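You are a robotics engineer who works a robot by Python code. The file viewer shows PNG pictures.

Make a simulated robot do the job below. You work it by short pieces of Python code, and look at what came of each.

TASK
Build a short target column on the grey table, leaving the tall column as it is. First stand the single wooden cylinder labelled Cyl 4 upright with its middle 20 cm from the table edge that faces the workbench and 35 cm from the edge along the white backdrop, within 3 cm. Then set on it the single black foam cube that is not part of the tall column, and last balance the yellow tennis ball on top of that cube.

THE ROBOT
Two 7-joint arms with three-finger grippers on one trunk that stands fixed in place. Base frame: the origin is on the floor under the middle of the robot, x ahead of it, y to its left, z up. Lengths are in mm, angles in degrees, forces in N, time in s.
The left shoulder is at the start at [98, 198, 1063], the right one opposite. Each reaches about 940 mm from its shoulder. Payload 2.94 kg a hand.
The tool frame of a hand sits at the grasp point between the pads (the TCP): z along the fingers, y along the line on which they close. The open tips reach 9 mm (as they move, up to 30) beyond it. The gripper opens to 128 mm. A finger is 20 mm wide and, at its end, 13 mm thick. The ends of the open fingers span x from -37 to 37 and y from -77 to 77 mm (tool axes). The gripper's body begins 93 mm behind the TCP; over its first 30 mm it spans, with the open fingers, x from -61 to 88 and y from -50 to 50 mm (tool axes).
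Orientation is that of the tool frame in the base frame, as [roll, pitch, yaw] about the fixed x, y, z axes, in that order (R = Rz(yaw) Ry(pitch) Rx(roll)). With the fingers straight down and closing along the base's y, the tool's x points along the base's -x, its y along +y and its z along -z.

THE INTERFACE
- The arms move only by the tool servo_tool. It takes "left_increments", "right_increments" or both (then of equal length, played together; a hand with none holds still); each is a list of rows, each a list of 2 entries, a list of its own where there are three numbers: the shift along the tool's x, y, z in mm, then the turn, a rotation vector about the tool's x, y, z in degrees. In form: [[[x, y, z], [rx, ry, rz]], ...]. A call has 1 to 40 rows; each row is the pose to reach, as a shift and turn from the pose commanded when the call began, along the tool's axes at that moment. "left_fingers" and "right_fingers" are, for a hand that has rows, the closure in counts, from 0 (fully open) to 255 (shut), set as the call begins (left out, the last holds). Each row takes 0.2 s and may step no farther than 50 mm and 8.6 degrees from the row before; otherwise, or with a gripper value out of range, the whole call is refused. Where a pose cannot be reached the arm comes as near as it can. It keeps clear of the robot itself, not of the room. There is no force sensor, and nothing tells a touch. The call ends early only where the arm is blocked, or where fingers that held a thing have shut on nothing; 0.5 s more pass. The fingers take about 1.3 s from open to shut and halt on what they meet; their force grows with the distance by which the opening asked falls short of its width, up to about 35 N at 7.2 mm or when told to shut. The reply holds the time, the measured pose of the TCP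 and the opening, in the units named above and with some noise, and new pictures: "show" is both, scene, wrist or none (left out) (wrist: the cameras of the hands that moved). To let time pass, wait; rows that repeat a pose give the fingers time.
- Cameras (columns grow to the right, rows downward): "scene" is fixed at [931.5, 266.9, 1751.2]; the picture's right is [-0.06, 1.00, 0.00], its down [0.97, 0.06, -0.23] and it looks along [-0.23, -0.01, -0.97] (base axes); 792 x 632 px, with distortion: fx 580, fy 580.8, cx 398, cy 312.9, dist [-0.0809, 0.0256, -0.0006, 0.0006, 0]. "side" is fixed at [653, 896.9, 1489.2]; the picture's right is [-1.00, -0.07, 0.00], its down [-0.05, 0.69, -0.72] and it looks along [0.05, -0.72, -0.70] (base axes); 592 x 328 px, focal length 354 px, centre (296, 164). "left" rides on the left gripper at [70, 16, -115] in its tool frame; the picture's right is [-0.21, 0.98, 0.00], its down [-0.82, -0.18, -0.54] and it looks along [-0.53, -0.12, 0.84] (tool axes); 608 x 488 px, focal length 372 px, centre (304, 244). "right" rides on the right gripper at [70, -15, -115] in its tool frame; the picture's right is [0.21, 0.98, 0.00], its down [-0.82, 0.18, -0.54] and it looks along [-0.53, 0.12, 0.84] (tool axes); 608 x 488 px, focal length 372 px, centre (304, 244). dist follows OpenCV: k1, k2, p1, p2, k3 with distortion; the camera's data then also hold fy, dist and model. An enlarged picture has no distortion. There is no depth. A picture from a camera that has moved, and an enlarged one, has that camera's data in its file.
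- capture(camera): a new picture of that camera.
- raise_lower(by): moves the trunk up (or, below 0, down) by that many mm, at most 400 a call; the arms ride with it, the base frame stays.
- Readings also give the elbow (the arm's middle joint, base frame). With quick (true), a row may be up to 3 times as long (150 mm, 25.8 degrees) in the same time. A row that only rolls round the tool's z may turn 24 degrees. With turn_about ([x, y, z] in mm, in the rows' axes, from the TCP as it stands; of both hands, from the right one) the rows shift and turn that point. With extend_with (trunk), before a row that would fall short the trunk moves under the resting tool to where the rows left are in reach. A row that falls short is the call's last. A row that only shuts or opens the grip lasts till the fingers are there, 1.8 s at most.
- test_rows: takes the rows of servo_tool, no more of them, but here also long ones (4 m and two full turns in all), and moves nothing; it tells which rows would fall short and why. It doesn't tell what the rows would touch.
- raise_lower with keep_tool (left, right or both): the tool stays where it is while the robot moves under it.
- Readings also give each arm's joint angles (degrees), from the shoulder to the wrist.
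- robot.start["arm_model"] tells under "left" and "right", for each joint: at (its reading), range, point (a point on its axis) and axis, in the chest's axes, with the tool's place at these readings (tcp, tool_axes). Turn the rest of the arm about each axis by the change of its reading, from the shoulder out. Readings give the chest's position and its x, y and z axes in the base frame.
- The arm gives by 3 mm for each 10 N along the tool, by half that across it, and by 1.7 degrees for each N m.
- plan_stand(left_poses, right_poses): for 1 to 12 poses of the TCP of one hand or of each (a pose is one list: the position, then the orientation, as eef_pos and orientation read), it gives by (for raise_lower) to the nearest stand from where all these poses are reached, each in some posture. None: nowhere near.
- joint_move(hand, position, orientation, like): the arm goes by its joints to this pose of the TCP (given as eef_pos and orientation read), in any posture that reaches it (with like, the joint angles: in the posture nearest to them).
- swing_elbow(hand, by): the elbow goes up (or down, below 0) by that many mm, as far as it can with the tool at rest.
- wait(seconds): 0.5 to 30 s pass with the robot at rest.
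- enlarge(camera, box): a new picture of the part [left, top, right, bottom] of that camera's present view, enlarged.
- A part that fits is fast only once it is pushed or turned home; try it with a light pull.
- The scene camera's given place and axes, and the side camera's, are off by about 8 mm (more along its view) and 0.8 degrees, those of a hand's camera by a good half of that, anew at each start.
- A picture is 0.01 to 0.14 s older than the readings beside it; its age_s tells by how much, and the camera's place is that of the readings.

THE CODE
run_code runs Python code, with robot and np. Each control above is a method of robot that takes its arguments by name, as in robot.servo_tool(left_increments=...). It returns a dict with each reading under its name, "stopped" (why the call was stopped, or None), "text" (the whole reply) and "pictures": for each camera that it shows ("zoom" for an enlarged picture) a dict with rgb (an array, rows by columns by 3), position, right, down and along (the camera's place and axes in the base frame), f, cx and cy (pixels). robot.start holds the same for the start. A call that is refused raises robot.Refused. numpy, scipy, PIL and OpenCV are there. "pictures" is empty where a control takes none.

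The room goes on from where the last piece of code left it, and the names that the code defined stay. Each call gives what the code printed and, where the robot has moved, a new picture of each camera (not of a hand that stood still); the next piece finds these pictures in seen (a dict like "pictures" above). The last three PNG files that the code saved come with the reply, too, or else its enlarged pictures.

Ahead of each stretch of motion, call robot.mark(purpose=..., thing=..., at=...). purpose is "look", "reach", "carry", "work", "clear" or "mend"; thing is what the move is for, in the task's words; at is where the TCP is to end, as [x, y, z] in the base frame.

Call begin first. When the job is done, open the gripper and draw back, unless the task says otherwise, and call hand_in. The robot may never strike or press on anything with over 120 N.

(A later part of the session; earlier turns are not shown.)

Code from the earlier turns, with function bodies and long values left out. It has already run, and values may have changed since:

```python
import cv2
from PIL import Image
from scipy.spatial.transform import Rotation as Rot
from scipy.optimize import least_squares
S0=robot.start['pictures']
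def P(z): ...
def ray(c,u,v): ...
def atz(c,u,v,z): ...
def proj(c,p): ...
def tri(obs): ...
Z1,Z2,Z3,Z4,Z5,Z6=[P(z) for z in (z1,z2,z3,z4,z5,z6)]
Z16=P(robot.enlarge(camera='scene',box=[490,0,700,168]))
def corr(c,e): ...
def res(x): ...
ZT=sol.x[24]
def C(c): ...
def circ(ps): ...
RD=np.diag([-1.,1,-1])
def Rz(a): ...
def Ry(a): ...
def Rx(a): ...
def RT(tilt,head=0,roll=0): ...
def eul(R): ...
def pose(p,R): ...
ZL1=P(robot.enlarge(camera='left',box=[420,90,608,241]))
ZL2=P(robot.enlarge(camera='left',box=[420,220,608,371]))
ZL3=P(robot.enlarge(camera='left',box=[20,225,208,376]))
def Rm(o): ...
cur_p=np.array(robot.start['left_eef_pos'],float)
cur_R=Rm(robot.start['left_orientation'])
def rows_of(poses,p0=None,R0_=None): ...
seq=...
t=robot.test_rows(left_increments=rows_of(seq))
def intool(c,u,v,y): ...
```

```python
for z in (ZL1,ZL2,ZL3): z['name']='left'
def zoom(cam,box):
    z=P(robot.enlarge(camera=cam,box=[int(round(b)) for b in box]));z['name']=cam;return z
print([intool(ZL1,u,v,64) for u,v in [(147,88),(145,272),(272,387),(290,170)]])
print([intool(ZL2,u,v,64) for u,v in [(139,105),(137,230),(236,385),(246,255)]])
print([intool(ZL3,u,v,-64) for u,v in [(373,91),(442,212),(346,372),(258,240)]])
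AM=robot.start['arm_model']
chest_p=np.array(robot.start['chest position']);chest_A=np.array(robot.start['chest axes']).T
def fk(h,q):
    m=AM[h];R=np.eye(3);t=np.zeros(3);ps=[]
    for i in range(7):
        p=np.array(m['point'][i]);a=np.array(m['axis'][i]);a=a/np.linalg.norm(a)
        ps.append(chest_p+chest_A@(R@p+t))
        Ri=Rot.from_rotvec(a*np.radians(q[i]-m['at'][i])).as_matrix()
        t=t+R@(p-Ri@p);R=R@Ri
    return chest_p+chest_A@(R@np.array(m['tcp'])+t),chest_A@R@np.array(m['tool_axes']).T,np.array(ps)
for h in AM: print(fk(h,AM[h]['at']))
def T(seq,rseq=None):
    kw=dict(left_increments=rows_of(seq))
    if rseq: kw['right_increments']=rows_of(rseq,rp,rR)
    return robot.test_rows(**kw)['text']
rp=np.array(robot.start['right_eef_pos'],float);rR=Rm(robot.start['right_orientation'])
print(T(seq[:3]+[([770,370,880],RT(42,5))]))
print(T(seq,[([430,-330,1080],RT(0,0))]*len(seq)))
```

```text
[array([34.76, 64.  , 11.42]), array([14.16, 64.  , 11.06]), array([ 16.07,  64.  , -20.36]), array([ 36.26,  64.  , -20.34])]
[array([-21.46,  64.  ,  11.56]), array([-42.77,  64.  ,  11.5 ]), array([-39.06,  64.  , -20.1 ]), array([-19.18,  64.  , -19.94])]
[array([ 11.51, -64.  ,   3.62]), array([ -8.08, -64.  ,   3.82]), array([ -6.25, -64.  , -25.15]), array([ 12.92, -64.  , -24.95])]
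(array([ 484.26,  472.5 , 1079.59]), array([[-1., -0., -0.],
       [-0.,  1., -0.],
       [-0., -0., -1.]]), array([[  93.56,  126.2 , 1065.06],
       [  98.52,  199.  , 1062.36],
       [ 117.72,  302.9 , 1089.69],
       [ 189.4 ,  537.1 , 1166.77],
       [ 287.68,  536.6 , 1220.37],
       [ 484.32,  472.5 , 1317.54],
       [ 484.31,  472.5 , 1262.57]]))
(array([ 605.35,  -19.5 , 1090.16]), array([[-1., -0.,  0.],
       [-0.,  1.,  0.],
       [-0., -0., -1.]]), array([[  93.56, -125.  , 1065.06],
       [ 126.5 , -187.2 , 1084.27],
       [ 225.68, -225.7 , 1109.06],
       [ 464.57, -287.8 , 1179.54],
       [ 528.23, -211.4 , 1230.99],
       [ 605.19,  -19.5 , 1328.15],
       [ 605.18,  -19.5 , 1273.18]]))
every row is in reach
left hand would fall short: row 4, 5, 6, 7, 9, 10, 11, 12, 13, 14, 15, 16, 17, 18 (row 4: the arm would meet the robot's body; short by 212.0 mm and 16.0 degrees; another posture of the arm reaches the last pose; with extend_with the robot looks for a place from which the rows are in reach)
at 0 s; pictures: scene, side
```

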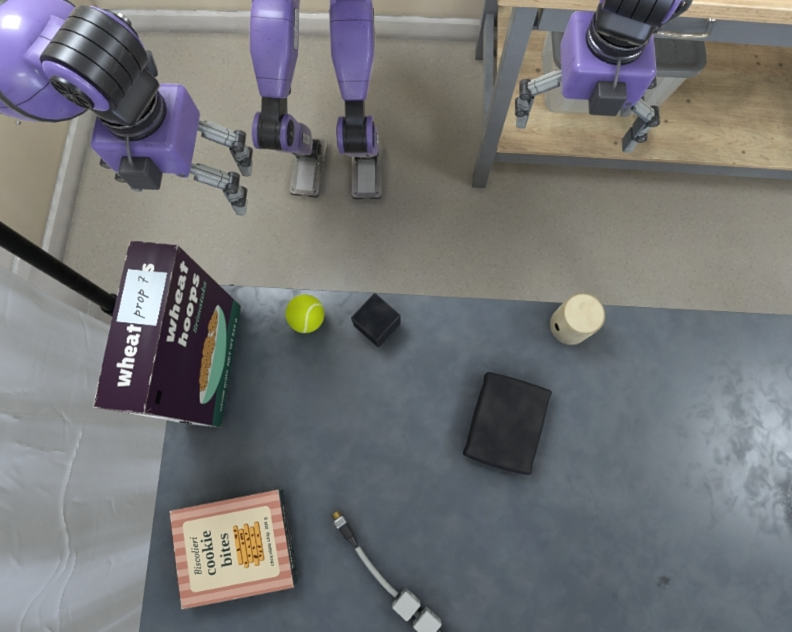

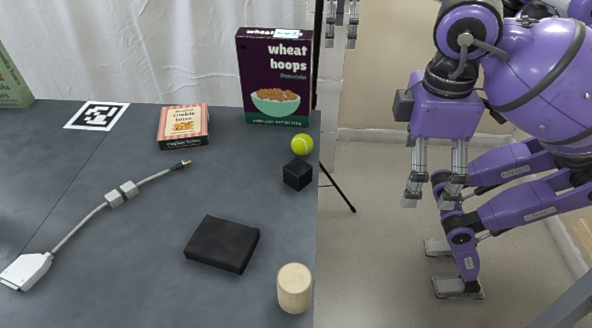

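```python
rng=np.array(AM['left']['range']);q0=np.array(AM['left']['at'])
def ik(p,R,qs,w=0.02,ez=None):
    def f(q):
        pp,RR,ps=fk('left',q)
        r=np.r_[pp-p,Rot.from_matrix(R.T@RR).as_rotvec(degrees=True)*3,w*(q-qs)]
        if ez is not None: r=np.r_[r,0.1*(ps[3][2]-ez)]
        return r
    s=least_squares(f,np.clip(qs,rng[:,0]+1,rng[:,1]-1),bounds=(rng[:,0],rng[:,1]))
    return s.x,np.linalg.norm(s.fun[:6])
q=q0.copy()
for p,R in seq[:5]:
    q,e=ik(np.array(p,float),R,q);print('cur',q.round(),round(e,1),fk('left',q)[2][3].round())
for ez in (950,1000,1050,1100,1150):
    q,e=ik(np.array(seq[0][0],float),seq[0][1],np.array([80,55,0,80,106,-80,18.]),ez=ez)
    print(ez,q.round(),round(e,1),fk('left',q)[2][3].round())
    print('   path',[fk('left',q0+(q-q0)*s)[0].round().tolist() for s in np.linspace(0,1,7)])
q,e=ik(np.array(seq[0][0],float),seq[0][1],np.array([80,55,0,80,106,-80,18.]),ez=1050)
for p,R in seq:
    q,e=ik(np.array(p,float),R,q,ez=1050);print(p,q.round(),round(e,1),fk('left',q)[2][3].round(),fk('left',q)[2][5].round())
```

```text
cur [ 20.  82.  28. 111.  55. -74.  45.] 0.0 [ 149.  556. 1003.]
cur [ 37.  74.   8.  95.  47. -65.  38.] 0.0 [200. 532. 945.]
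cur [ 43.  79.   9.  96.  53. -72.  36.] 0.0 [220. 536. 979.]
cur [ 83.  50. -19.  85.  39. -78.  25.] 0.0 [405. 374. 924.]
cur [ 79.  48. -21.  83.  37. -72.  26.] 0.0 [390. 372. 896.]
950 [ 28.  73.  28. 112.  50. -82.  39.] 0.0 [163. 541. 950.]
   path [[484.0, 472.0, 1080.0], [503.0, 500.0, 1041.0], [522.0, 522.0, 1004.0], [543.0, 535.0, 971.0], [564.0, 540.0, 943.0], [587.0, 535.0, 920.0], [610.0, 520.0, 905.0]]
1000 [ 20.  81.  28. 111.  55. -74.  45.] 0.0 [149. 555. 999.]
   path [[484.0, 472.0, 1080.0], [507.0, 496.0, 1041.0], [529.0, 515.0, 1005.0], [550.0, 529.0, 973.0], [571.0, 535.0, 945.0], [591.0, 532.0, 922.0], [610.0, 520.0, 905.0]]
1050 [ 11.  89.  30. 111.  58. -67.  50.] 0.0 [ 142.  561. 1049.]
   path [[484.0, 472.0, 1080.0], [511.0, 492.0, 1041.0], [536.0, 510.0, 1006.0], [558.0, 523.0, 974.0], [578.0, 531.0, 947.0], [596.0, 530.0, 924.0], [610.0, 520.0, 905.0]]
1100 [ -4.  96.  38. 110.  61. -59.  55.] 0.0 [ 140.  560. 1098.]
   path [[484.0, 472.0, 1080.0], [515.0, 489.0, 1041.0], [543.0, 506.0, 1006.0], [566.0, 519.0, 975.0], [585.0, 527.0, 948.0], [600.0, 528.0, 925.0], [610.0, 520.0, 905.0]]
1150 [-33. 101.  60. 109.  63. -51.  59.] 0.0 [ 144.  552. 1144.]
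   path [[484.0, 472.0, 1080.0], [519.0, 488.0, 1040.0], [548.0, 504.0, 1004.0], [572.0, 518.0, 973.0], [590.0, 527.0, 947.0], [603.0, 528.0, 925.0], [610.0, 520.0, 905.0]]
[610, 520, 905] [ 10.  89.  31. 111.  58. -66.  50.] 0.0 [ 142.  561. 1050.] [ 462.  460. 1082.]
[679, 548, 816] [ 38.  92. -11.  95.  56. -50.  52.] 0.0 [ 204.  550. 1049.] [531. 488. 993.]
[690, 530, 890] [ 42.  91.  -2.  96.  60. -61.  44.] 0.0 [ 211.  548. 1050.] [ 540.  476. 1067.]
[838, 214, 880] [102.  68. -60.  86.  58. -59.  43.] 0.0 [ 405.  425. 1049.] [ 679.  228. 1057.]
[838, 214, 816] [104.  68. -73.  84.  57. -49.  50.] 0.0 [ 409.  421. 1050.] [679. 228. 993.]
[770, 220, 910] [ 95.  75. -50. 102.  57. -67.  48.] 0.0 [ 367.  464. 1050.] [ 611.  234. 1087.]
[660, 245, 890] [ 71.  87. -28. 109.  88. -61.   1.] 0.0 [ 279.  523. 1050.] [ 554.  331. 1085.]
[690, 221, 812] [ 84.  84. -53. 104.  84. -48.   3.] 0.0 [ 313.  504. 1049.] [ 584.  307. 1007.]
[700, 221, 920] [ 84.  82. -35. 104.  84. -66.   8.] 0.0 [ 323.  498. 1050.] [ 588.  299. 1115.]
[830, 218, 920] [102.  66. -49.  80.  71. -69.  21.] 0.0 [ 411.  418. 1050.] [ 698.  253. 1115.]
[830, 218, 895] [102.  67. -54.  80.  71. -65.  22.] 0.0 [ 408.  421. 1050.] [ 698.  253. 1090.]
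[770, 230, 980] [ 97.  71. -35.  93.  70. -80.  25.] 0.0 [ 384.  449. 1050.] [ 638.  265. 1175.]
[660, 120, 890] [ 96.  74. -49. 110.  80. -72.  19.] 0.0 [ 374.  458. 1050.] [ 574.  192. 1100.]
[689, 94, 808] [102.  70. -68. 104.  76. -59.  21.] 0.0 [ 399.  432. 1050.] [ 603.  166. 1018.]
[730, 160, 960] [ 97.  72. -40. 101.  77. -75.  19.] 0.0 [ 381.  451. 1051.] [ 612.  228. 1155.]
[835, 216, 970] [102.  65. -41.  80.  68. -74.  20.] 0.0 [ 416.  412. 1050.] [ 694.  254. 1158.]
[835, 216, 950] [102.  66. -45.  80.  69. -70.  21.] 0.0 [ 412.  417. 1050.] [ 694.  254. 1138.]
[740, 240, 1060] [ 96.  70. -21.  96.  69. -92.  24.] 0.0 [ 384.  448. 1050.] [ 599.  278. 1248.]
at 0 s; pictures: none, as the robot has not moved
```

```python
from scipy.spatial.transform import Slerp
from scipy.interpolate import PchipInterpolator
def atx(c,u,v,x):
    o,d=ray(c,u,v);return o+d*(x-o[0])/d[0]
print('leg',atz(C(S0['scene']),480,187,0),'bench top edge',atx(C(Z16),40,38,70),atx(C(Z16),40,0,70),atx(C(Z16),95,42,42))
def path(wps,p0,R0_,step=35,astep=6,nmin=3):
    # smooth path through the waypoints, eased at both ends
    Ps=np.array([p0]+[np.array(w[0],float) for w in wps])
    Vs=np.array([np.zeros(3)]+[Rot.from_matrix(R0_.T@w[1]).as_rotvec(degrees=True) for w in wps])
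    d=np.maximum(np.linalg.norm(np.diff(Ps,axis=0),axis=1)/step,np.linalg.norm(np.diff(Vs,axis=0),axis=1)/astep)+1e-6
    s=np.r_[0,np.cumsum(d)];n=max(nmin,int(np.ceil(s[-1]*1.25))+1)
    f=PchipInterpolator(s,np.c_[Ps,Vs])
    t=(np.arange(n)+.5)/n;v=np.minimum(1,np.minimum(t,1-t)/.25+.1);u=np.cumsum(v)/v.sum()*s[-1]
    return [(x[:3],R0_@Rot.from_rotvec(x[3:],degrees=True).as_matrix()) for x in f(u)]
ps=path(seq[:2],cur_p,cur_R,45,8)+path(seq[2:5],np.array(seq[1][0],float),seq[1][1],45,8)
print(len(ps),T(ps))
for hd in (0,10,30):
    s2=[([683-70*np.cos(np.radians(hd)),550-70*np.sin(np.radians(hd)),895],RT(45,hd)),([675,548,820],RT(45,hd)),([720,480,870],RT(45,hd*.8)),([835,214,860],RT(45,-5)),([835,214,820],RT(45,-5))]
    print(hd,T(s2))
```

```text
leg [ 40.13 480.54   0.  ] bench top edge [ 70.   409.74 829.54] [ 70.   405.5  855.18] [ 42.   445.06 798.22]
27 left hand would fall short: row 21, 22, 23, 24, 25, 26, 27 (row 21: the arm would meet the robot's body; short by 51.0 mm and 4.0 degrees; another posture of the arm reaches the last pose; with extend_with the robot looks for a place from which the rows are in reach)
0 left hand would fall short: row 4, 5 (row 4: the arm would meet the robot's body; short by 139.0 mm and 3.0 degrees; another posture of the arm reaches the last pose; with extend_with the robot looks for a place from which the rows are in reach)
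10 left hand would fall short: row 4, 5 (row 4: the arm would meet the robot's body; short by 153.0 mm and 7.0 degrees; another posture of the arm reaches the last pose; with extend_with the robot looks for a place from which the rows are in reach)
30 left hand would fall short: row 4, 5 (row 4: the arm would meet the robot's body; short by 168.0 mm and 17.0 degrees; another posture of the arm reaches the last pose; with extend_with the robot looks for a place from which the rows are in reach)
at 0 s; pictures: scene, side
```

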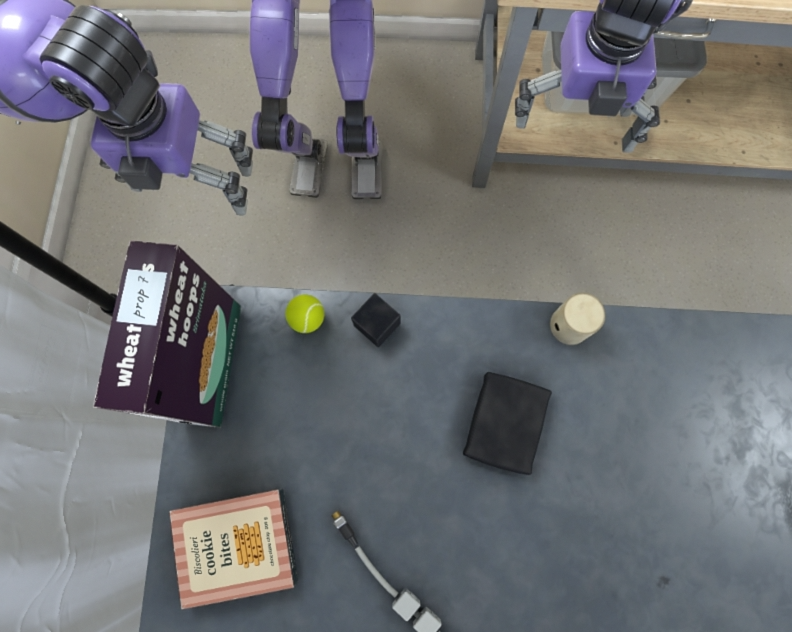

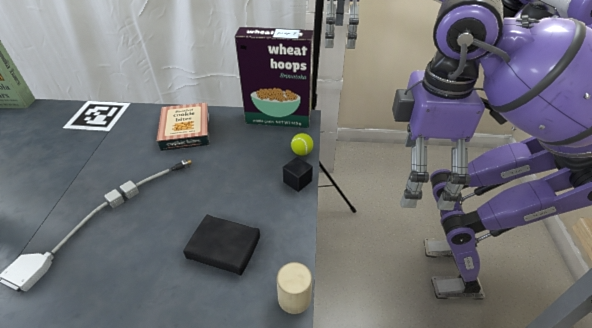

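```python
CYL=np.array([683.4,549.6]);RC=34.6
def oncyl(c,u,v):
    o,d=ray(c,u,v);a=d[:2]@d[:2];b=2*d[:2]@(o[:2]-CYL);cc=(o[:2]-CYL)@(o[:2]-CYL)-RC**2
    t=(-b-np.sqrt(b*b-4*a*cc))/(2*a);p=o+t*d;return round(np.degrees(np.arctan2(*(p[:2]-CYL)[::-1]))),round(p[2]-ZT)
print([oncyl(C(Z1),u,v) for u,v in [(226,348),(240,346),(258,397),(244,399)]])
for hd in (0,5,15):
    Rg=RT(45,hd);hv=Rz(hd)[:,0]
    pg=np.r_[CYL,ZT+56]-7.8*hv;pp=pg-hv*50+[0,0,75]
    q,e=ik(pp,Rg,np.array([40,70,10,100,60,-70,30.]),ez=985)
    print(hd,pp,q.round(),e,fk('left',q)[2][3].round())
    print('   path',[fk('left',q0+(q-q0)*s)[0].round().tolist() for s in np.linspace(0,1,7)])
    print('   elbow',[fk('left',q0+(q-q0)*s)[2][3].round().tolist() for s in np.linspace(0,1,7)])
```

```text
[(-83, 30), (-79, 42), (-56, 39), (-59, 29)]
0 [625.6  549.6  894.31] [ 16.  78.  34.  99.  73. -60.   7.] 0.011497115401657872 [129. 555. 985.]
   path [[484.0, 472.0, 1080.0], [514.0, 492.0, 1042.0], [542.0, 510.0, 1006.0], [567.0, 526.0, 974.0], [590.0, 539.0, 944.0], [609.0, 547.0, 917.0], [626.0, 550.0, 894.0]]
   elbow [[189.0, 537.0, 1167.0], [180.0, 547.0, 1137.0], [170.0, 554.0, 1107.0], [160.0, 559.0, 1077.0], [150.0, 560.0, 1046.0], [139.0, 559.0, 1015.0], [129.0, 555.0, 985.0]]
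5 [625.82 544.56 894.31] [ 16.  78.  33. 102.  67. -61.  16.] 0.009247961647823518 [131. 555. 985.]
   path [[484.0, 472.0, 1080.0], [514.0, 494.0, 1041.0], [541.0, 513.0, 1004.0], [567.0, 529.0, 971.0], [589.0, 540.0, 942.0], [609.0, 546.0, 916.0], [626.0, 545.0, 894.0]]
   elbow [[189.0, 537.0, 1167.0], [180.0, 547.0, 1138.0], [170.0, 554.0, 1108.0], [161.0, 559.0, 1077.0], [151.0, 560.0, 1046.0], [141.0, 559.0, 1015.0], [131.0, 555.0, 985.0]]
15 [627.57 534.64 894.31] [ 20.  79.  28. 107.  57. -66.  34.] 0.007079181222629625 [143. 553. 985.]
   path [[484.0, 472.0, 1080.0], [512.0, 498.0, 1039.0], [538.0, 519.0, 1002.0], [563.0, 536.0, 968.0], [586.0, 545.0, 939.0], [608.0, 545.0, 914.0], [628.0, 535.0, 894.0]]
   elbow [[189.0, 537.0, 1167.0], [181.0, 547.0, 1138.0], [172.0, 554.0, 1108.0], [164.0, 558.0, 1078.0], [157.0, 559.0, 1047.0], [149.0, 558.0, 1016.0], [143.0, 553.0, 985.0]]
at 0 s; pictures: none, as the robot has not moved
```

```python
Rg=RT(45,0);pg=np.r_[CYL,ZT+56]-[7.8,0,0];pp=pg+[-50,0,75]
q,e=ik(pp,Rg,np.array([40,70,10,100,60,-70,30.]),ez=995)
robot.mark(purpose='reach',thing='wooden cylinder labelled Cyl 4',at=[float(a) for a in pg])
r=robot.joint_move(hand='left',position=[float(a) for a in pp],orientation=eul(Rg),like=[float(a) for a in q])
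print(r['text'])
cur_p=pp.copy();cur_R=Rg
seq=[(pg,Rg),(pg+[0,0,60],Rg),([834,214,870],Rg),([834,214,819],Rg),([770,220,910],Rg),
([660,245,890],RT(35,-39)),([690,221,812],RT(35,-39)),([700,221,920],RT(35,-35)),([830,218,920],RT(35,-15)),([830,218,895],RT(35,-15)),([770,230,980],RT(35,-15)),([660,120,890],RT(28,-40)),([689,94,808],RT(28,-40)),([730,160,960],RT(35,-30)),([835,216,970],RT(38,-15)),([835,216,950],RT(38,-15)),([740,240,1060],RT(38,-15))]
print(T(seq))
```

```text
clock: 1.8
left_eef_pos: [625.5, 550.7, 895.8]
left_orientation: [-179.8, 44.7, 179.8]
left_grip_width: 128.2
left_joint angles: [14.8, 79.4, 33.4, 98.8, 74.7, -58.6, 6.9]
left_elbow: [130.2, 556.4, 992.5]
right_eef_pos: [605.4, -19.7, 1091.1]
right_orientation: [-180.0, 0.1, 179.9]
right_grip_width: 127.9
right_joint angles: [133.6, 50.4, -57.3, 83.9, -78.4, 115.2, -111.9]
right_elbow: [466.1, -288.5, 1180.6]
trunk travel left (down, up): [-278.0, 269.0]
chest position: [77.2, 0.7, 1076.7]
chest axes: [[0.8131, -0.0001, -0.5822], [0.0, 1.0, -0.0001], [0.5822, 0.0001, 0.8131]]
left hand would fall short: row 3, 4, 5, 6, 8, 9, 10, 11, 12, 13, 14, 15, 16, 17 (row 3: the arm would meet the robot's body; short by 151.0 mm and 0.0 degrees; another posture of the arm reaches the last pose; with extend_with the robot looks for a place from which the rows are in reach)
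at 2 s; pictures: scene, left, side
```

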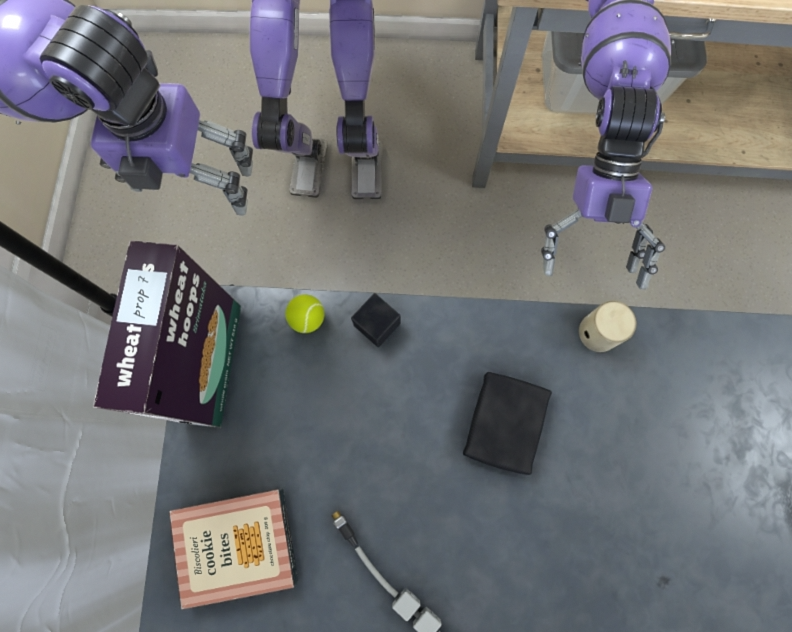

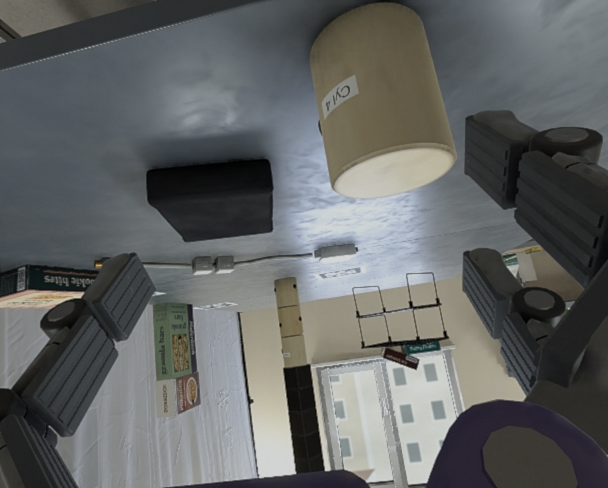

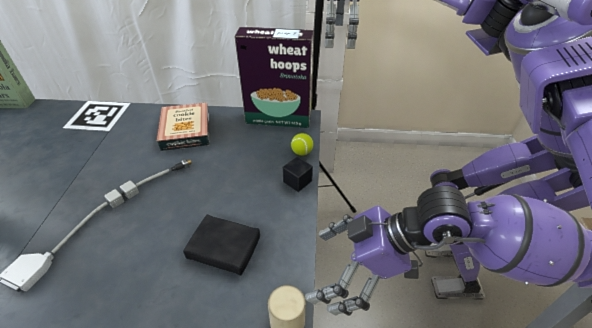

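```python
A1=zoom('scene',[550,275,670,371]);A2=zoom('left',[260,0,520,209]);A3=zoom('left',[180,260,464,488])
```

```text
at 2 s; pictures: 140_zoom.png, 141_zoom.png, 142_zoom.png
```

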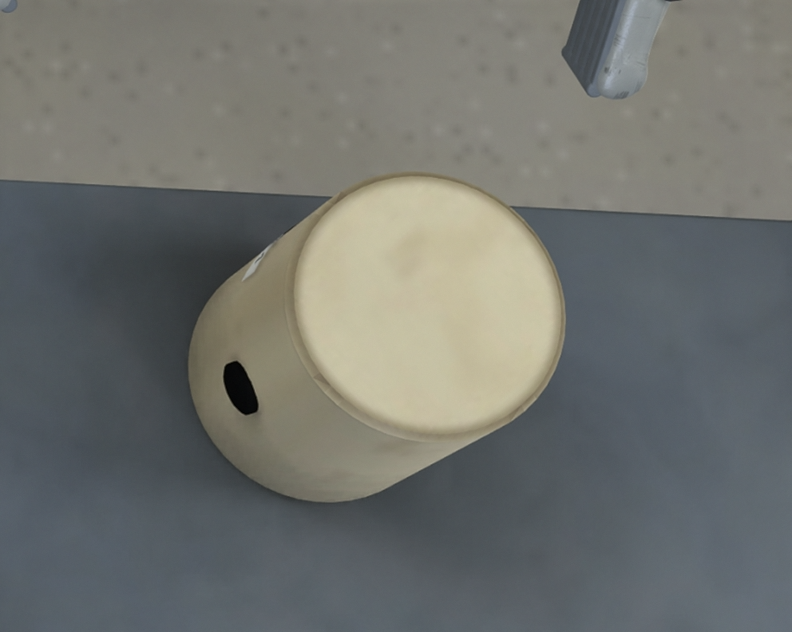

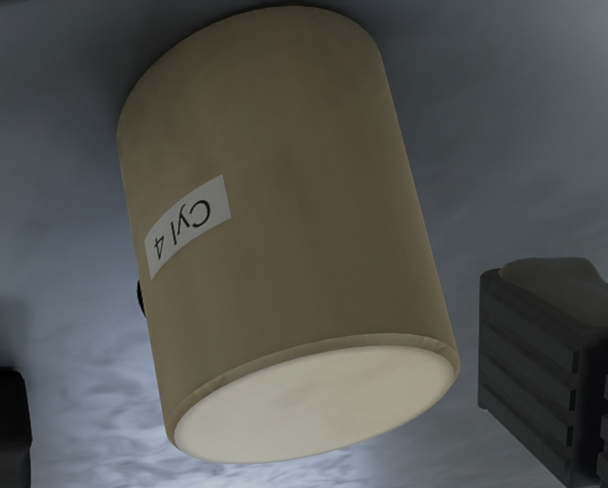

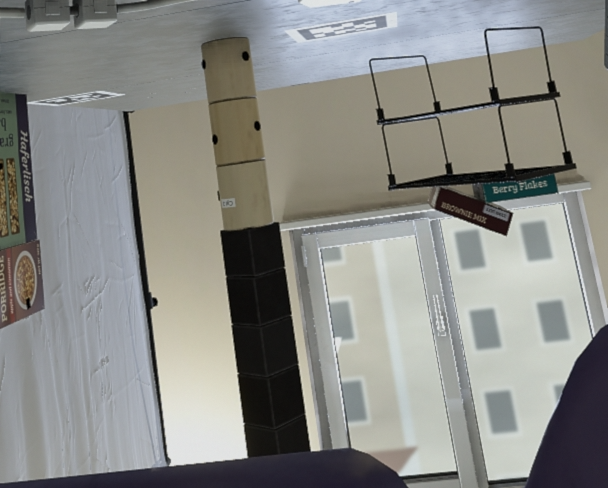

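```python
print('bottom',circ([atz(C(A1),u,v,ZT+1) for u,v in [(189,365),(205,430),(250,479),(330,503),(375,495)]]))
print('top',circ([atz(C(A1),u,v,846) for u,v in [(412,173),(566,318),(440,441),(292,295),(520,212),(335,198)]]))
print('bottom L',circ([atz(C(A2),u,v,ZT+1) for u,v in [(118,130),(145,76),(200,31),(290,6),(345,18),(377,48)]]))
print(tri([(C(A1),429,307),(C(A2),316,401)]))
CYL=np.array([695.5,598.5])
for hd,hd2 in ((0,0),(10,0),(20,0),(30,10),(20,20)):
    Rg=RT(45,hd);pg=np.r_[CYL,ZT+56]-7.8*Rz(hd)[:,0]
    for mid in ([770,400,880],[690,380,850]):
        print(hd,mid,T([(pg,Rg),(pg+[0,-10,30],Rg),(mid,RT(45,(hd+hd2)/2)),([834,214,850],RT(45,hd2)),([834,214,819],RT(45,hd2))])[:150])
```

```text
bottom (array([693.9 , 600.22,  34.76]), np.float64(0.12516521905752853))
top (array([693.16, 600.92,  34.4 ]), np.float64(0.3747480402092265))
bottom L (array([691.26, 600.15,  34.52]), np.float64(0.21284258765103203))
(array([693.2, 601.9, 844.1]), [0.2, 0.2])
0 [770, 400, 880] left hand would fall short: row 4, 5 (row 4: the arm would meet the robot's body; short by 171.0 mm and 0.0 degrees; another posture of the arm reache
0 [690, 380, 850] left hand would fall short: row 4, 5 (row 4: the arm would meet the robot's body; short by 99.0 mm and 0.0 degrees; another posture of the arm reaches
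10 [770, 400, 880] left hand would fall short: row 4, 5 (row 4: the arm would meet the robot's body; short by 162.0 mm and 4.0 degrees; another posture of the arm reache
10 [690, 380, 850] left hand would fall short: row 4, 5 (row 4: the arm would meet the robot's body; short by 97.0 mm and 2.0 degrees; another posture of the arm reaches
20 [770, 400, 880] left hand would fall short: row 4, 5 (row 4: the arm would meet the robot's body; short by 186.0 mm and 9.0 degrees; another posture of the arm reache
20 [690, 380, 850] left hand would fall short: row 4, 5 (row 4: the arm would meet the robot's body; short by 99.0 mm and 4.0 degrees; another posture of the arm reaches
30 [770, 400, 880] left hand would fall short: row 3, 4, 5 (row 3: the arm would meet the robot's body; short by 20.0 mm and 1.0 degrees; another posture of the arm reac
30 [690, 380, 850] left hand would fall short: row 4, 5 (row 4: the arm would meet the robot's body; short by 121.0 mm and 5.0 degrees; another posture of the arm reache
20 [770, 400, 880] left hand would fall short: row 3, 4, 5 (row 3: the arm would meet the robot's body; short by 17.0 mm and 0.0 degrees; another posture of the arm reac
20 [690, 380, 850] left hand would fall short: row 4, 5 (row 4: the arm would meet the robot's body; short by 132.0 mm and 0.0 degrees; another posture of the arm reache
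at 2 s; pictures: scene, side
```

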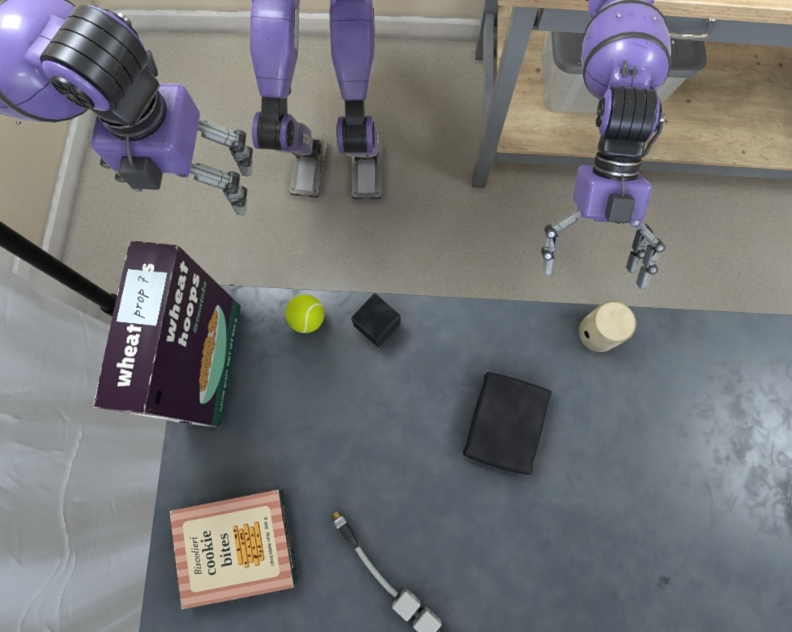

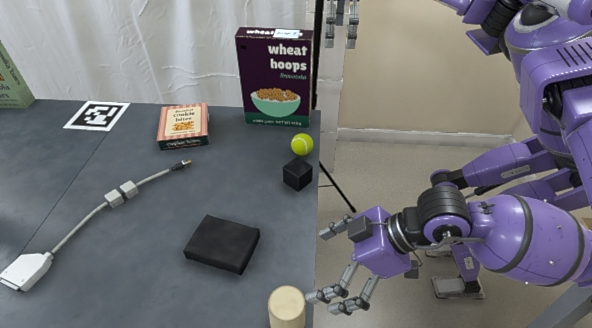

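```python
CYL=np.array([692.8,600.4])
qn=np.array(r['left_joint angles'])
Rg=RT(45,0);pg=np.r_[CYL,ZT+56]-[7.8,0,0]
def track(q,wps,p0,R0_):
    out=[]
    for p,R in wps:
        for pi,Ri in path([(p,R)],p0,R0_,15,3): q,e=ik(pi,Ri,q)
        p0,R0_=np.array(p,float),R
        print(np.round(p),q.round(),round(e,1),fk('left',q)[2][3].round())
    return q
track(qn,[(pg,Rg),(pg+[0,-10,30],Rg),([770,400,880],Rg),([779,374,877],Rg),([834,214,850],Rg)],cur_p,cur_R)
track(qn,[(pg,Rg),(pg+[0,-10,30],Rg),([690,380,850],Rg),([769,289,850],Rg),([834,214,850],Rg)],cur_p,cur_R)
for ez in (830,860,900,950,1000,1050,1100,1150,1200):
    q,e=ik(np.array([834,214,870.]),Rg,np.array([90,60,-40,90,50,-60,40.]),w=0.001,ez=ez);print(ez,q.round(),fk('left',q)[2][3].round())
for end in ([[834,214,1000],RT(45,0)],[[834,214,850],RT(45,-30)],[[834,214,850],RT(45,-50)],[[834,214,850],RT(45,-70)],[[834,450,850],RT(45,0)],[[870,450,850],RT(45,0)]):
    print(end[0],T([(pg,Rg),(pg+[0,-10,30],Rg),end])[:160])
```

```text
[685. 600. 819.] [ 33.  77.  14.  79.  76. -51.  -7.] 0.0 [186. 541. 962.]
[685. 590. 849.] [ 32.  79.  15.  82.  77. -53.  -3.] 0.0 [185. 545. 977.]
[770 400 880] [ 62.  72.  -9.  93.  54. -66.  24.] 0.0 [292. 498. 957.]
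[779 374 877] [ 65.  69. -11.  93.  51. -67.  26.] 0.0 [307. 486. 950.]
[834 214 850] [ 81.  51. -25.  88.  35. -73.  36.] 0.0 [393. 386. 917.]
[685. 600. 819.] [ 33.  77.  14.  79.  76. -51.  -7.] 0.0 [186. 541. 962.]
[685. 590. 849.] [ 32.  79.  15.  82.  77. -53.  -3.] 0.0 [185. 545. 977.]
[690 380 850] [ 44.  75.   0. 110.  51. -65.  34.] 0.0 [225. 526. 950.]
[769 289 850] [ 67.  62. -16. 101.  41. -73.  36.] 0.0 [326. 457. 918.]
[834 214 850] [ 81.  51. -24.  88.  34. -74.  36.] 0.0 [393. 384. 915.]
830 [ 80.  16.  18.  88.   2. -88.  -1.] [400. 205. 831.]
860 [ 78.  35.  -3.  88.  21. -84.  19.] [397. 314. 860.]
900 [ 80.  47. -17.  88.  31. -79.  31.] [397. 365. 900.]
950 [ 85.  56. -32.  89.  39. -72.  40.] [399. 401. 950.]
1000 [ 92.  64. -47.  89.  46. -65.  48.] [ 401.  420. 1000.]
1050 [103.  69. -64.  89.  51. -58.  55.] [ 404.  427. 1050.]
1100 [115.  71. -84.  90.  55. -51.  62.] [ 408.  422. 1100.]
1150 [ 129.   70. -105.   89.   58.  -43.   70.] [ 412.  407. 1150.]
1200 [ 143.   66. -126.   89.   61.  -33.   78.] [ 418.  376. 1200.]
[834, 214, 1000] left hand would fall short: row 3 (row 3: the arm would meet the robot's body; short by 208.0 mm and 0.0 degrees; another posture of the arm reaches the last po
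[834, 214, 850] left hand would fall short: row 3 (row 3: the arm would meet the robot's body; short by 132.0 mm and 10.0 degrees; another posture of the arm reaches the last p
[834, 214, 850] left hand would fall short: row 3 (row 3: the arm would meet the robot's body; short by 146.0 mm and 18.0 degrees; another posture of the arm reaches the last p
[834, 214, 850] left hand would fall short: row 3 (row 3: the arm would meet the robot's body; short by 176.0 mm and 30.0 degrees; the last pose is in reach with the trunk move
[834, 450, 850] left hand would fall short: row 3 (row 3: the arm would meet the robot's body; short by 39.0 mm and 0.0 degrees; the last pose is in reach with the trunk moved 
[870, 450, 850] left hand would fall short: row 3 (row 3: the arm would meet the robot's body; short by 83.0 mm and 0.0 degrees; another posture of the arm reaches the last pos
at 2 s; pictures: scene, side
```

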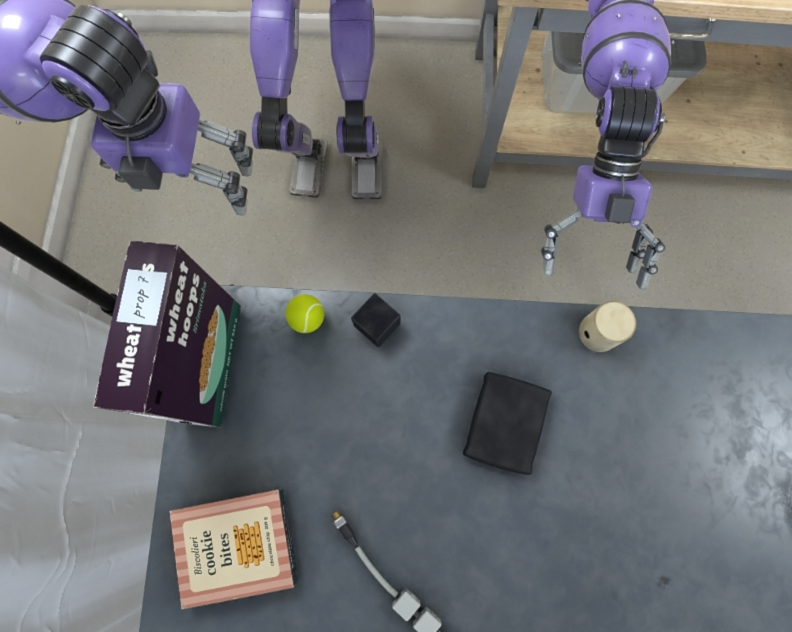

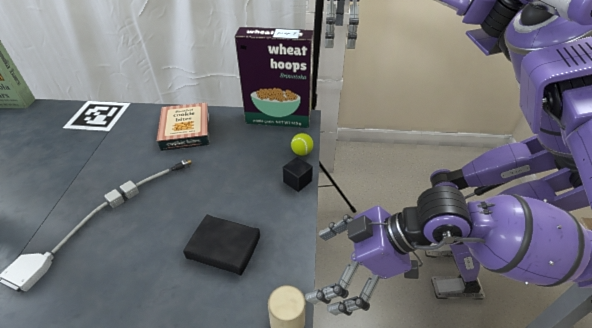

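```python
import re
def ikh(h,p,R,qs,w=0.02,ez=None):
    def f(q):
        pp,RR,ps=fk(h,q)
        r=np.r_[pp-p,Rot.from_matrix(R.T@RR).as_rotvec(degrees=True)*3,w*(q-qs)]
        if ez is not None: r=np.r_[r,0.1*(ps[3][2]-ez)]
        return r
    s=least_squares(f,np.clip(qs,rng[:,0]+.01,rng[:,1]-.01),bounds=(rng[:,0],rng[:,1]),xtol=1e-5,ftol=1e-5)
    return s.x,np.linalg.norm(s.fun[:6])
def lin(wps,p0,R0_,step=25):
    out=[]
    for p,R in wps:
        p=np.array(p,float);v=Rot.from_matrix(R0_.T@R).as_rotvec()
        n=int(np.ceil(max(np.linalg.norm(p-p0)/step,np.degrees(np.linalg.norm(v))/8,1)))
        out+=[(p0+(p-p0)*i/n,R0_@Rot.from_rotvec(v*i/n).as_matrix()) for i in range(1,n+1)]
        p0,R0_=p,R
    return out
def probe(h,wps,step=25):
    p0,R0_,q=(cur_p,cur_R,qn) if h=='left' else (rp,rR,np.array(AM['right']['at']))
    ps=lin(wps,p0,R0_,step)[:40]
    t=robot.test_rows(**{h+'_increments':rows_of(ps,p0,R0_)})['text']
    m=re.search(r'short: row ([\d, ]+)\(',t);bad=[int(a) for a in m.group(1).split(',')] if m else []
    print(h,len(ps),t[:230])
    for i,(p,R) in enumerate(ps,1):
        q,e=ikh(h,p,R,q)
        if (bad and i in(bad[0]-1,bad[0],bad[-1],bad[-1]+1)) or i==len(ps): print('   ',i,i in bad,p.round(),q.round(),fk(h,q)[2][3].round())
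probe('left',[(pg,Rg),([870,450,850],Rg)])
probe('left',[(pg,Rg),([834,214,1000],Rg)])
probe('left',[(pg,Rg),([600,300,800],Rg),([834,100,820],Rg)])
probe('left',[([860,550,1150],Rg)])
probe('right',[([834,-214,870],Rg),([834,-214,819],Rg),([685,-600,819],Rg)])
probe('right',[([834,-214,870],Rg),([690,-221,812],RT(35,39)),([600,-400,819],Rg)])
```

```text
left 15 left hand would fall short: row 12, 13, 14, 15 (row 12: the arm would meet the robot's body; short by 10.0 mm and 0.0 degrees; another posture of the arm reaches the last pose; with extend_with the robot looks for a place from whi
    11 False [796. 510. 838.] [ 62.  69.  -5.  72.  62. -57.   2.] [296. 492. 948.]
    12 True [814. 495. 841.] [ 67.  67.  -8.  70.  60. -58.   2.] [315. 479. 947.]
    15 True [870. 450. 850.] [ 79.  61. -14.  60.  54. -59.   2.] [371. 435. 954.]
left 24 left hand would fall short: row 16, 17, 18, 19, 20, 21, 22, 23, 24 (row 16: the arm would meet the robot's body; short by 17.0 mm and 0.0 degrees; another posture of the arm reaches the last pose; with extend_with the robot looks 
    15 False [763. 397. 914.] [ 64.  73.  -7.  95.  56. -70.  24.] [294. 501. 971.]
    16 True [771. 377. 924.] [ 68.  72.  -9.  95.  54. -72.  26.] [310. 492. 971.]
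    24 True [ 834.  214. 1000.] [ 95.  55. -24.  87.  43. -86.  34.] [428. 381. 997.]
left 31 left hand would fall short: row 27, 28, 29, 30, 31 (row 27: the arm would meet the robot's body; short by 23.0 mm and 0.0 degrees; another posture of the arm reaches the last pose; with extend_with the robot looks for a place from
    26 False [744. 177. 812.] [ 68.  48. -21. 107.  26. -82.  43.] [346. 392. 859.]
    27 True [762. 162. 814.] [ 71.  46. -23. 103.  25. -81.  43.] [362. 375. 861.]
    31 True [834. 100. 820.] [ 84.  37. -28.  85.  22. -78.  41.] [417. 302. 882.]
left 14 left hand would fall short: row 11, 12, 13, 14 (row 11: the arm would meet the robot's body; short by 13.0 mm and 0.0 degrees; no clear posture reaches the last pose from here; it does with the tool turned by [0.0, -30.0, 0.0] deg
    10 False [ 793.  550. 1077.] [ 93.  80. -14.  59.  70. -77.  -6.] [ 338.  489. 1079.]
    11 True [ 810.  550. 1095.] [101.  78. -17.  52.  67. -78.  -9.] [ 361.  470. 1094.]
    14 True [ 860.  550. 1150.] [134.  64. -30.  10.  57. -72. -28.] [ 418.  374. 1204.]
right 35 right hand would fall short: row 34, 35 (row 34: joint 7 at its end (1 is at the shoulder); short by 24.0 mm and 0.0 degrees; another posture of the arm reaches the last pose; with extend_with the robot looks for a place from whic
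    33 False [ 703. -555.  819.] [  67.  103.  -55.   86.  -83.   22. -172.] [ 222. -540. 1115.]
    34 True [ 694. -577.  819.] [  38.   99.  -20.   84.  -89.   27. -172.] [ 202. -549. 1085.]
    35 True [ 685. -600.  819.] [  32.   99.  -15.   83.  -90.   26. -172.] [ 194. -550. 1085.]
right 31 every row is in reach
    31 False [ 600. -400.  819.] [ 110.  113. -102.  125. -144.   31. -105.] [ 179. -541. 1160.]
at 2 s; pictures: scene, side
```

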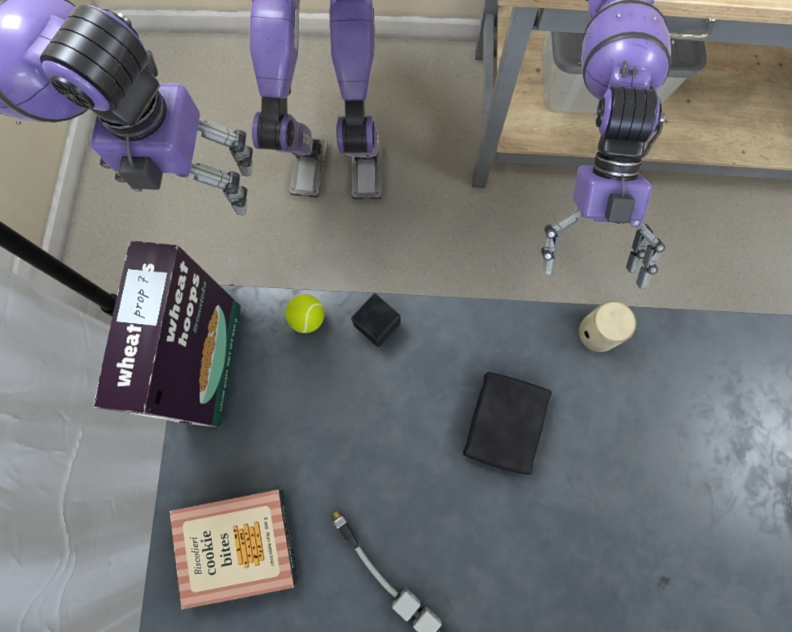

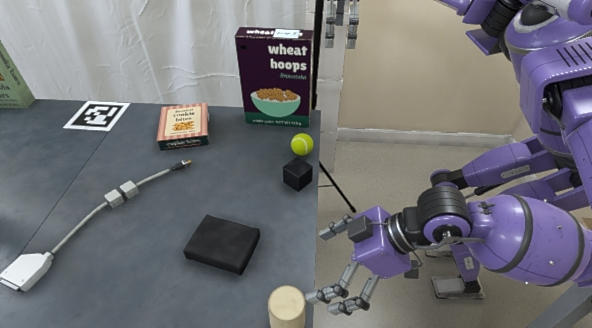

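```python
def go(wps,fingers=None,step=35,astep=6,nmin=3,ps=None,check=True):
    global cur_p,cur_R,qn,r
    if ps is None: ps=path(wps,cur_p,cur_R,step,astep,nmin)
    rows=rows_of(ps)
    if check:
        t=robot.test_rows(left_increments=rows)['text']
        if 'every row' not in t: raise RuntimeError(t)
    kw={} if fingers is None else dict(left_fingers=fingers)
    r=robot.servo_tool(left_increments=rows,**kw)
    cur_p,cur_R=np.array(ps[-1][0],float),ps[-1][1];qn=np.array(r['left_joint angles'])
    print(len(rows),'rows; stopped',r['stopped'],'t',r['clock'],'aim',cur_p,'at',r['left_eef_pos'],r['left_orientation'],'w',r['left_grip_width'],'q',qn,'elbow',r['left_elbow'],'chest',r['chest position'])
    if r['stopped']: raise RuntimeError(r['text'])
    return r
robot.mark(purpose='reach',thing='wooden cylinder labelled Cyl 4',at=[float(a) for a in pg])
go([([643,596,874],Rg),(pg,Rg)],step=25)
B1=zoom('scene',[530,250,690,378])
```

```text
8 rows; stopped None t 3.8 aim [685.   600.4  819.31] at [685.3, 599.2, 820.8] [-179.7, 44.7, -180.0] w 128.2 q [ 33.2  76.9  13.3  78.7  77.2 -51.4  -7. ] elbow [184.2, 542.6, 962.2] chest [77.2, 0.6, 1076.7]
at 4 s; pictures: scene, left, side, 170_zoom.png
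```

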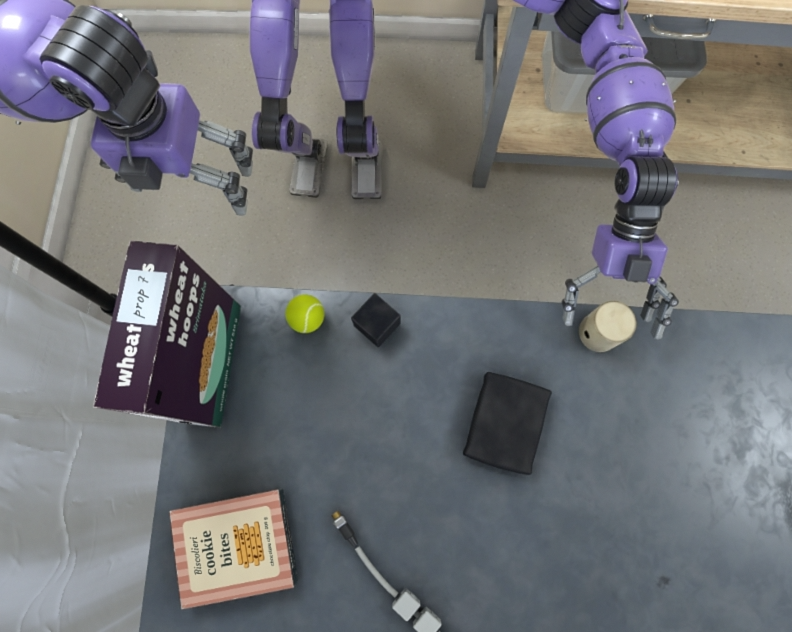

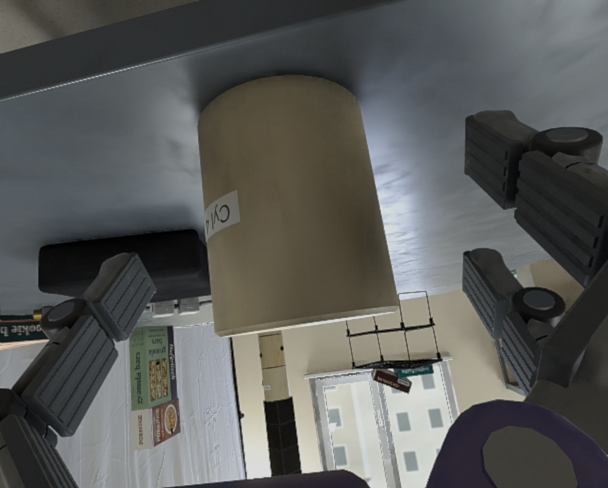

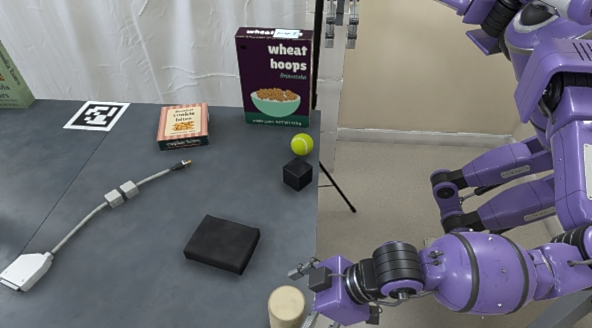

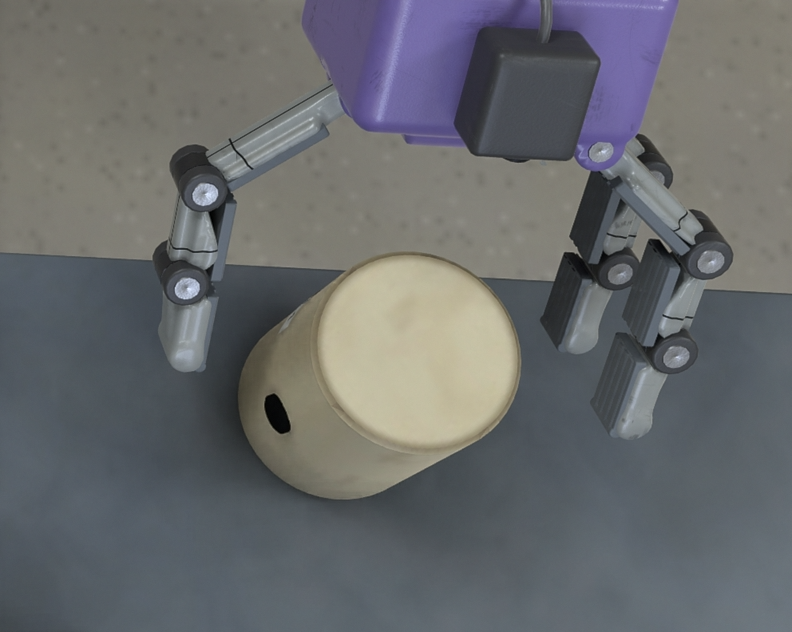

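```python
import time
def jac(h,q):
    m=AM[h];R=np.eye(3);t=np.zeros(3);ps=[];ax=[]
    for i in range(7):
        p=np.array(m['point'][i]);a=np.array(m['axis'][i]);a=a/np.linalg.norm(a)
        ps.append(R@p+t);ax.append(R@a)
        Ri=cv2.Rodrigues(a*np.radians(q[i]-m['at'][i]))[0]
        t=t+R@(p-Ri@p);R=R@Ri
    e=R@np.array(m['tcp'])+t;ps=np.array(ps);ax=np.array(ax)
    return chest_p+chest_A@e,chest_A@R@np.array(m['tool_axes']).T,np.r_[chest_A@np.cross(ax,e-ps).T,200*chest_A@ax.T]
def ikh(h,p,R,qs):
    q=np.array(qs,float)
    for i in range(8):
        pp,RR,J=jac(h,q);er=np.r_[p-pp,200*cv2.Rodrigues(R@RR.T)[0].ravel()]
        if np.linalg.norm(er)<.1: break
        q=np.clip(q+np.degrees(J.T@np.linalg.solve(J@J.T+25*np.eye(6),er)),rng[:,0],rng[:,1])
    return q,np.linalg.norm(er)
samples=[]
def probe(h,wps,step=25,verbose=False):
    p0,R0_,q=(cur_p,cur_R,qn) if h=='left' else (rp,rR,np.array(AM['right']['at']))
    ps=lin(wps,p0,R0_,step)[:40]
    t=robot.test_rows(**{h+'_increments':rows_of(ps,p0,R0_)})['text']
    m=re.search(r'short: row ([\d, ]+)\(',t);bad=[int(a) for a in m.group(1).split(',')] if m else []
    for i,(p,R) in enumerate(ps,1):
        q,e=ikh(h,p,R,q)
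        if i in bad:
            if 'body' in t: samples.append((h,1,q))
            break
        samples.append((h,0,q))
    print(h,'ok' if not bad else t[t.index('('):][:45],i,len(ps),p.round(),q.round(),fk(h,q)[2][3].round())
t0=time.time();g=np.random.default_rng(0)
for i in range(14):
    probe('left',[([g.uniform(550,780),g.uniform(400,600),g.uniform(850,1200)],RT(g.uniform(20,70),g.uniform(-40,20))),([834,214,g.uniform(850,1000)],RT(45,g.uniform(-40,0)))])
for i in range(12):
    probe('right',[([g.uniform(600,850),-g.uniform(200,500),g.uniform(750,950)],RT(g.uniform(40,80),g.uniform(-20,40))),([834,-g.uniform(100,400),g.uniform(650,900)],RT(g.uniform(45,80),g.uniform(0,40)))])
probe('right',[([834,-214,850],Rg)])
print(time.time()-t0)
im=np.full((640,960,3),255,np.uint8)
for a in range(-60,171,20): cv2.line(im,((a+66)*4,0),((a+66)*4,640),(220,220,220));cv2.putText(im,str(a),((a+66)*4,630),0,.4,(0,0,0))
for a in range(0,150,20): cv2.line(im,(0,600-a*4),(960,600-a*4),(220,220,220));cv2.putText(im,str(a),(0,600-a*4),0,.4,(0,0,0))
for h,b,q in sorted(samples,key=lambda s:s[1]): cv2.circle(im,(int((q[0]+66)*4),int(600-q[1]*4)),4 if b else 2,((255,0,0) if h=='left' else (255,0,255)) if b else ((0,160,0) if h=='left' else (0,0,255)),-1)
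Image.fromarray(im).save('map.png')
```

```text
left (row 7: the arm would meet the robot's body;  7 20 [697. 454. 864.] [ 67.  79. -14.  86.  69. -87.  25.] [ 293.  510. 1004.]
left (row 12: the arm would meet the robot's body; 12 30 [ 711.  527. 1106.] [ 69.  87.   8.  62. 105. -79. -39.] [ 270.  527. 1064.]
left (row 12: the arm would meet the robot's body; 12 29 [ 711.  468. 1086.] [ 66.  92.   1.  82.  93. -73.  -8.] [ 252.  534. 1085.]
left (row 28: the arm would meet the robot's body; 28 29 [ 819.  233. 1004.] [-17. 147.  41.  82.  97. -33.  48.] [ 340.  385. 1258.]
left (row 10: the arm would meet the robot's body; 10 27 [ 704.  542. 1046.] [ 74.  88.  -2.  62.  95. -85. -33.] [ 278.  524. 1074.]
left (row 30: the arm would meet the robot's body; 30 32 [809. 247. 962.] [-21. 145.  37.  79. 147. -20. -22.] [ 343.  400. 1238.]
left (row 16: the arm would meet the robot's body; 16 21 [773. 320. 962.] [ 68.  75.  -9.  89.  86. -59. -14.] [304. 501. 991.]
left (row 14: the arm would meet the robot's body; 14 21 [791. 374. 916.] [ 67.  69.  -3.  75.  90. -63. -32.] [312. 485. 956.]
left (row 11: the arm would meet the robot's body; 11 21 [721. 430. 912.] [ 67.  80.  -9.  81.  83. -79. -12.] [ 291.  513. 1012.]
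left (row 10: the arm would meet the robot's body; 10 27 [ 684.  492. 1024.] [ 68.  93.  -7.  90.  76. -84.  29.] [ 254.  533. 1087.]
left (row 23: the arm would meet the robot's body; 23 25 [818. 258. 924.] [ 81.  65. -23.  90.  57. -66.  19.] [365. 449. 973.]
left (row 13: the arm would meet the robot's body; 13 25 [793. 496. 991.] [ 66.  79.  -1.  76.  78. -59.  -8.] [ 287.  514. 1007.]
left (row 28: the arm would meet the robot's body; 28 29 [823. 234. 968.] [ 93.  66. -34.  91.  53. -73.  36.] [ 394.  433. 1018.]
left (row 13: the arm would meet the robot's body; 13 30 [ 756.  440. 1090.] [ 68.  84.  -4. 102.  44. -69.  44.] [ 279.  522. 1039.]
right (row 17: joint 7 at its end (1 is at the shou 17 28 [ 773. -350.  902.] [  89.   86.  -48.   84.  -87.   54. -172.] [ 315. -503. 1074.]
right (row 18: joint 5 at its end (1 is at the shou 18 26 [ 833. -240.  830.] [  99.   70.  -78.   97. -164.   54.  -84.] [ 390. -438. 1032.]
right ok 18 18 [ 834. -229.  892.] [  90.   76.  -58.   97. -150.   37. -117.] [ 355. -471. 1030.]
right ok 33 33 [ 834. -276.  789.] [  70.   70.  -47.   81. -164.    4. -121.] [ 320. -476.  950.]
right (row 13: joint 7 at its end (1 is at the shou 13 25 [ 663. -283.  937.] [  75.  109.  -49.  115.  -71.   18. -172.] [ 205. -537. 1155.]
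right (row 14: joint 7 at its end (1 is at the shou 14 24 [ 636. -322.  932.] [  83.  111.  -52.  114.  -77.   37. -172.] [ 195. -535. 1170.]
right (row 15: joint 7 at its end (1 is at the shou 15 33 [ 617. -317.  865.] [  87.  113.  -75.  120.  -73.    7. -172.] [ 183. -538. 1168.]
right (row 15: joint 5 at its end (1 is at the shou 15 24 [ 707. -347.  945.] [  79.  104.  -57.  122. -164.   42.  -83.] [ 229. -536. 1129.]
right (row 16: joint 7 at its end (1 is at the shou 16 32 [ 662. -353.  898.] [  83.  103.  -51.  104.  -80.   49. -172.] [ 233. -534. 1135.]
right (row 20: joint 7 at its end (1 is at the shou 20 31 [ 763. -401.  837.] [  82.   89.  -51.   84.  -87.   42. -172.] [ 292. -516. 1067.]
right ok 32 32 [ 834. -127.  895.] [  92.   58.  -53.   99. -163.   63. -110.] [ 412. -394.  976.]
right ok 34 34 [ 834. -302.  699.] [  80.   69.  -70.   69. -141.   -6. -136.] [ 350. -458.  964.]
right ok 16 16 [ 834. -214.  850.] [ 101.   68.  -64.   89. -131.   57. -124.] [ 403. -425. 1040.]
5.812366008758545
at 4 s; pictures: scene, side, map.png
```

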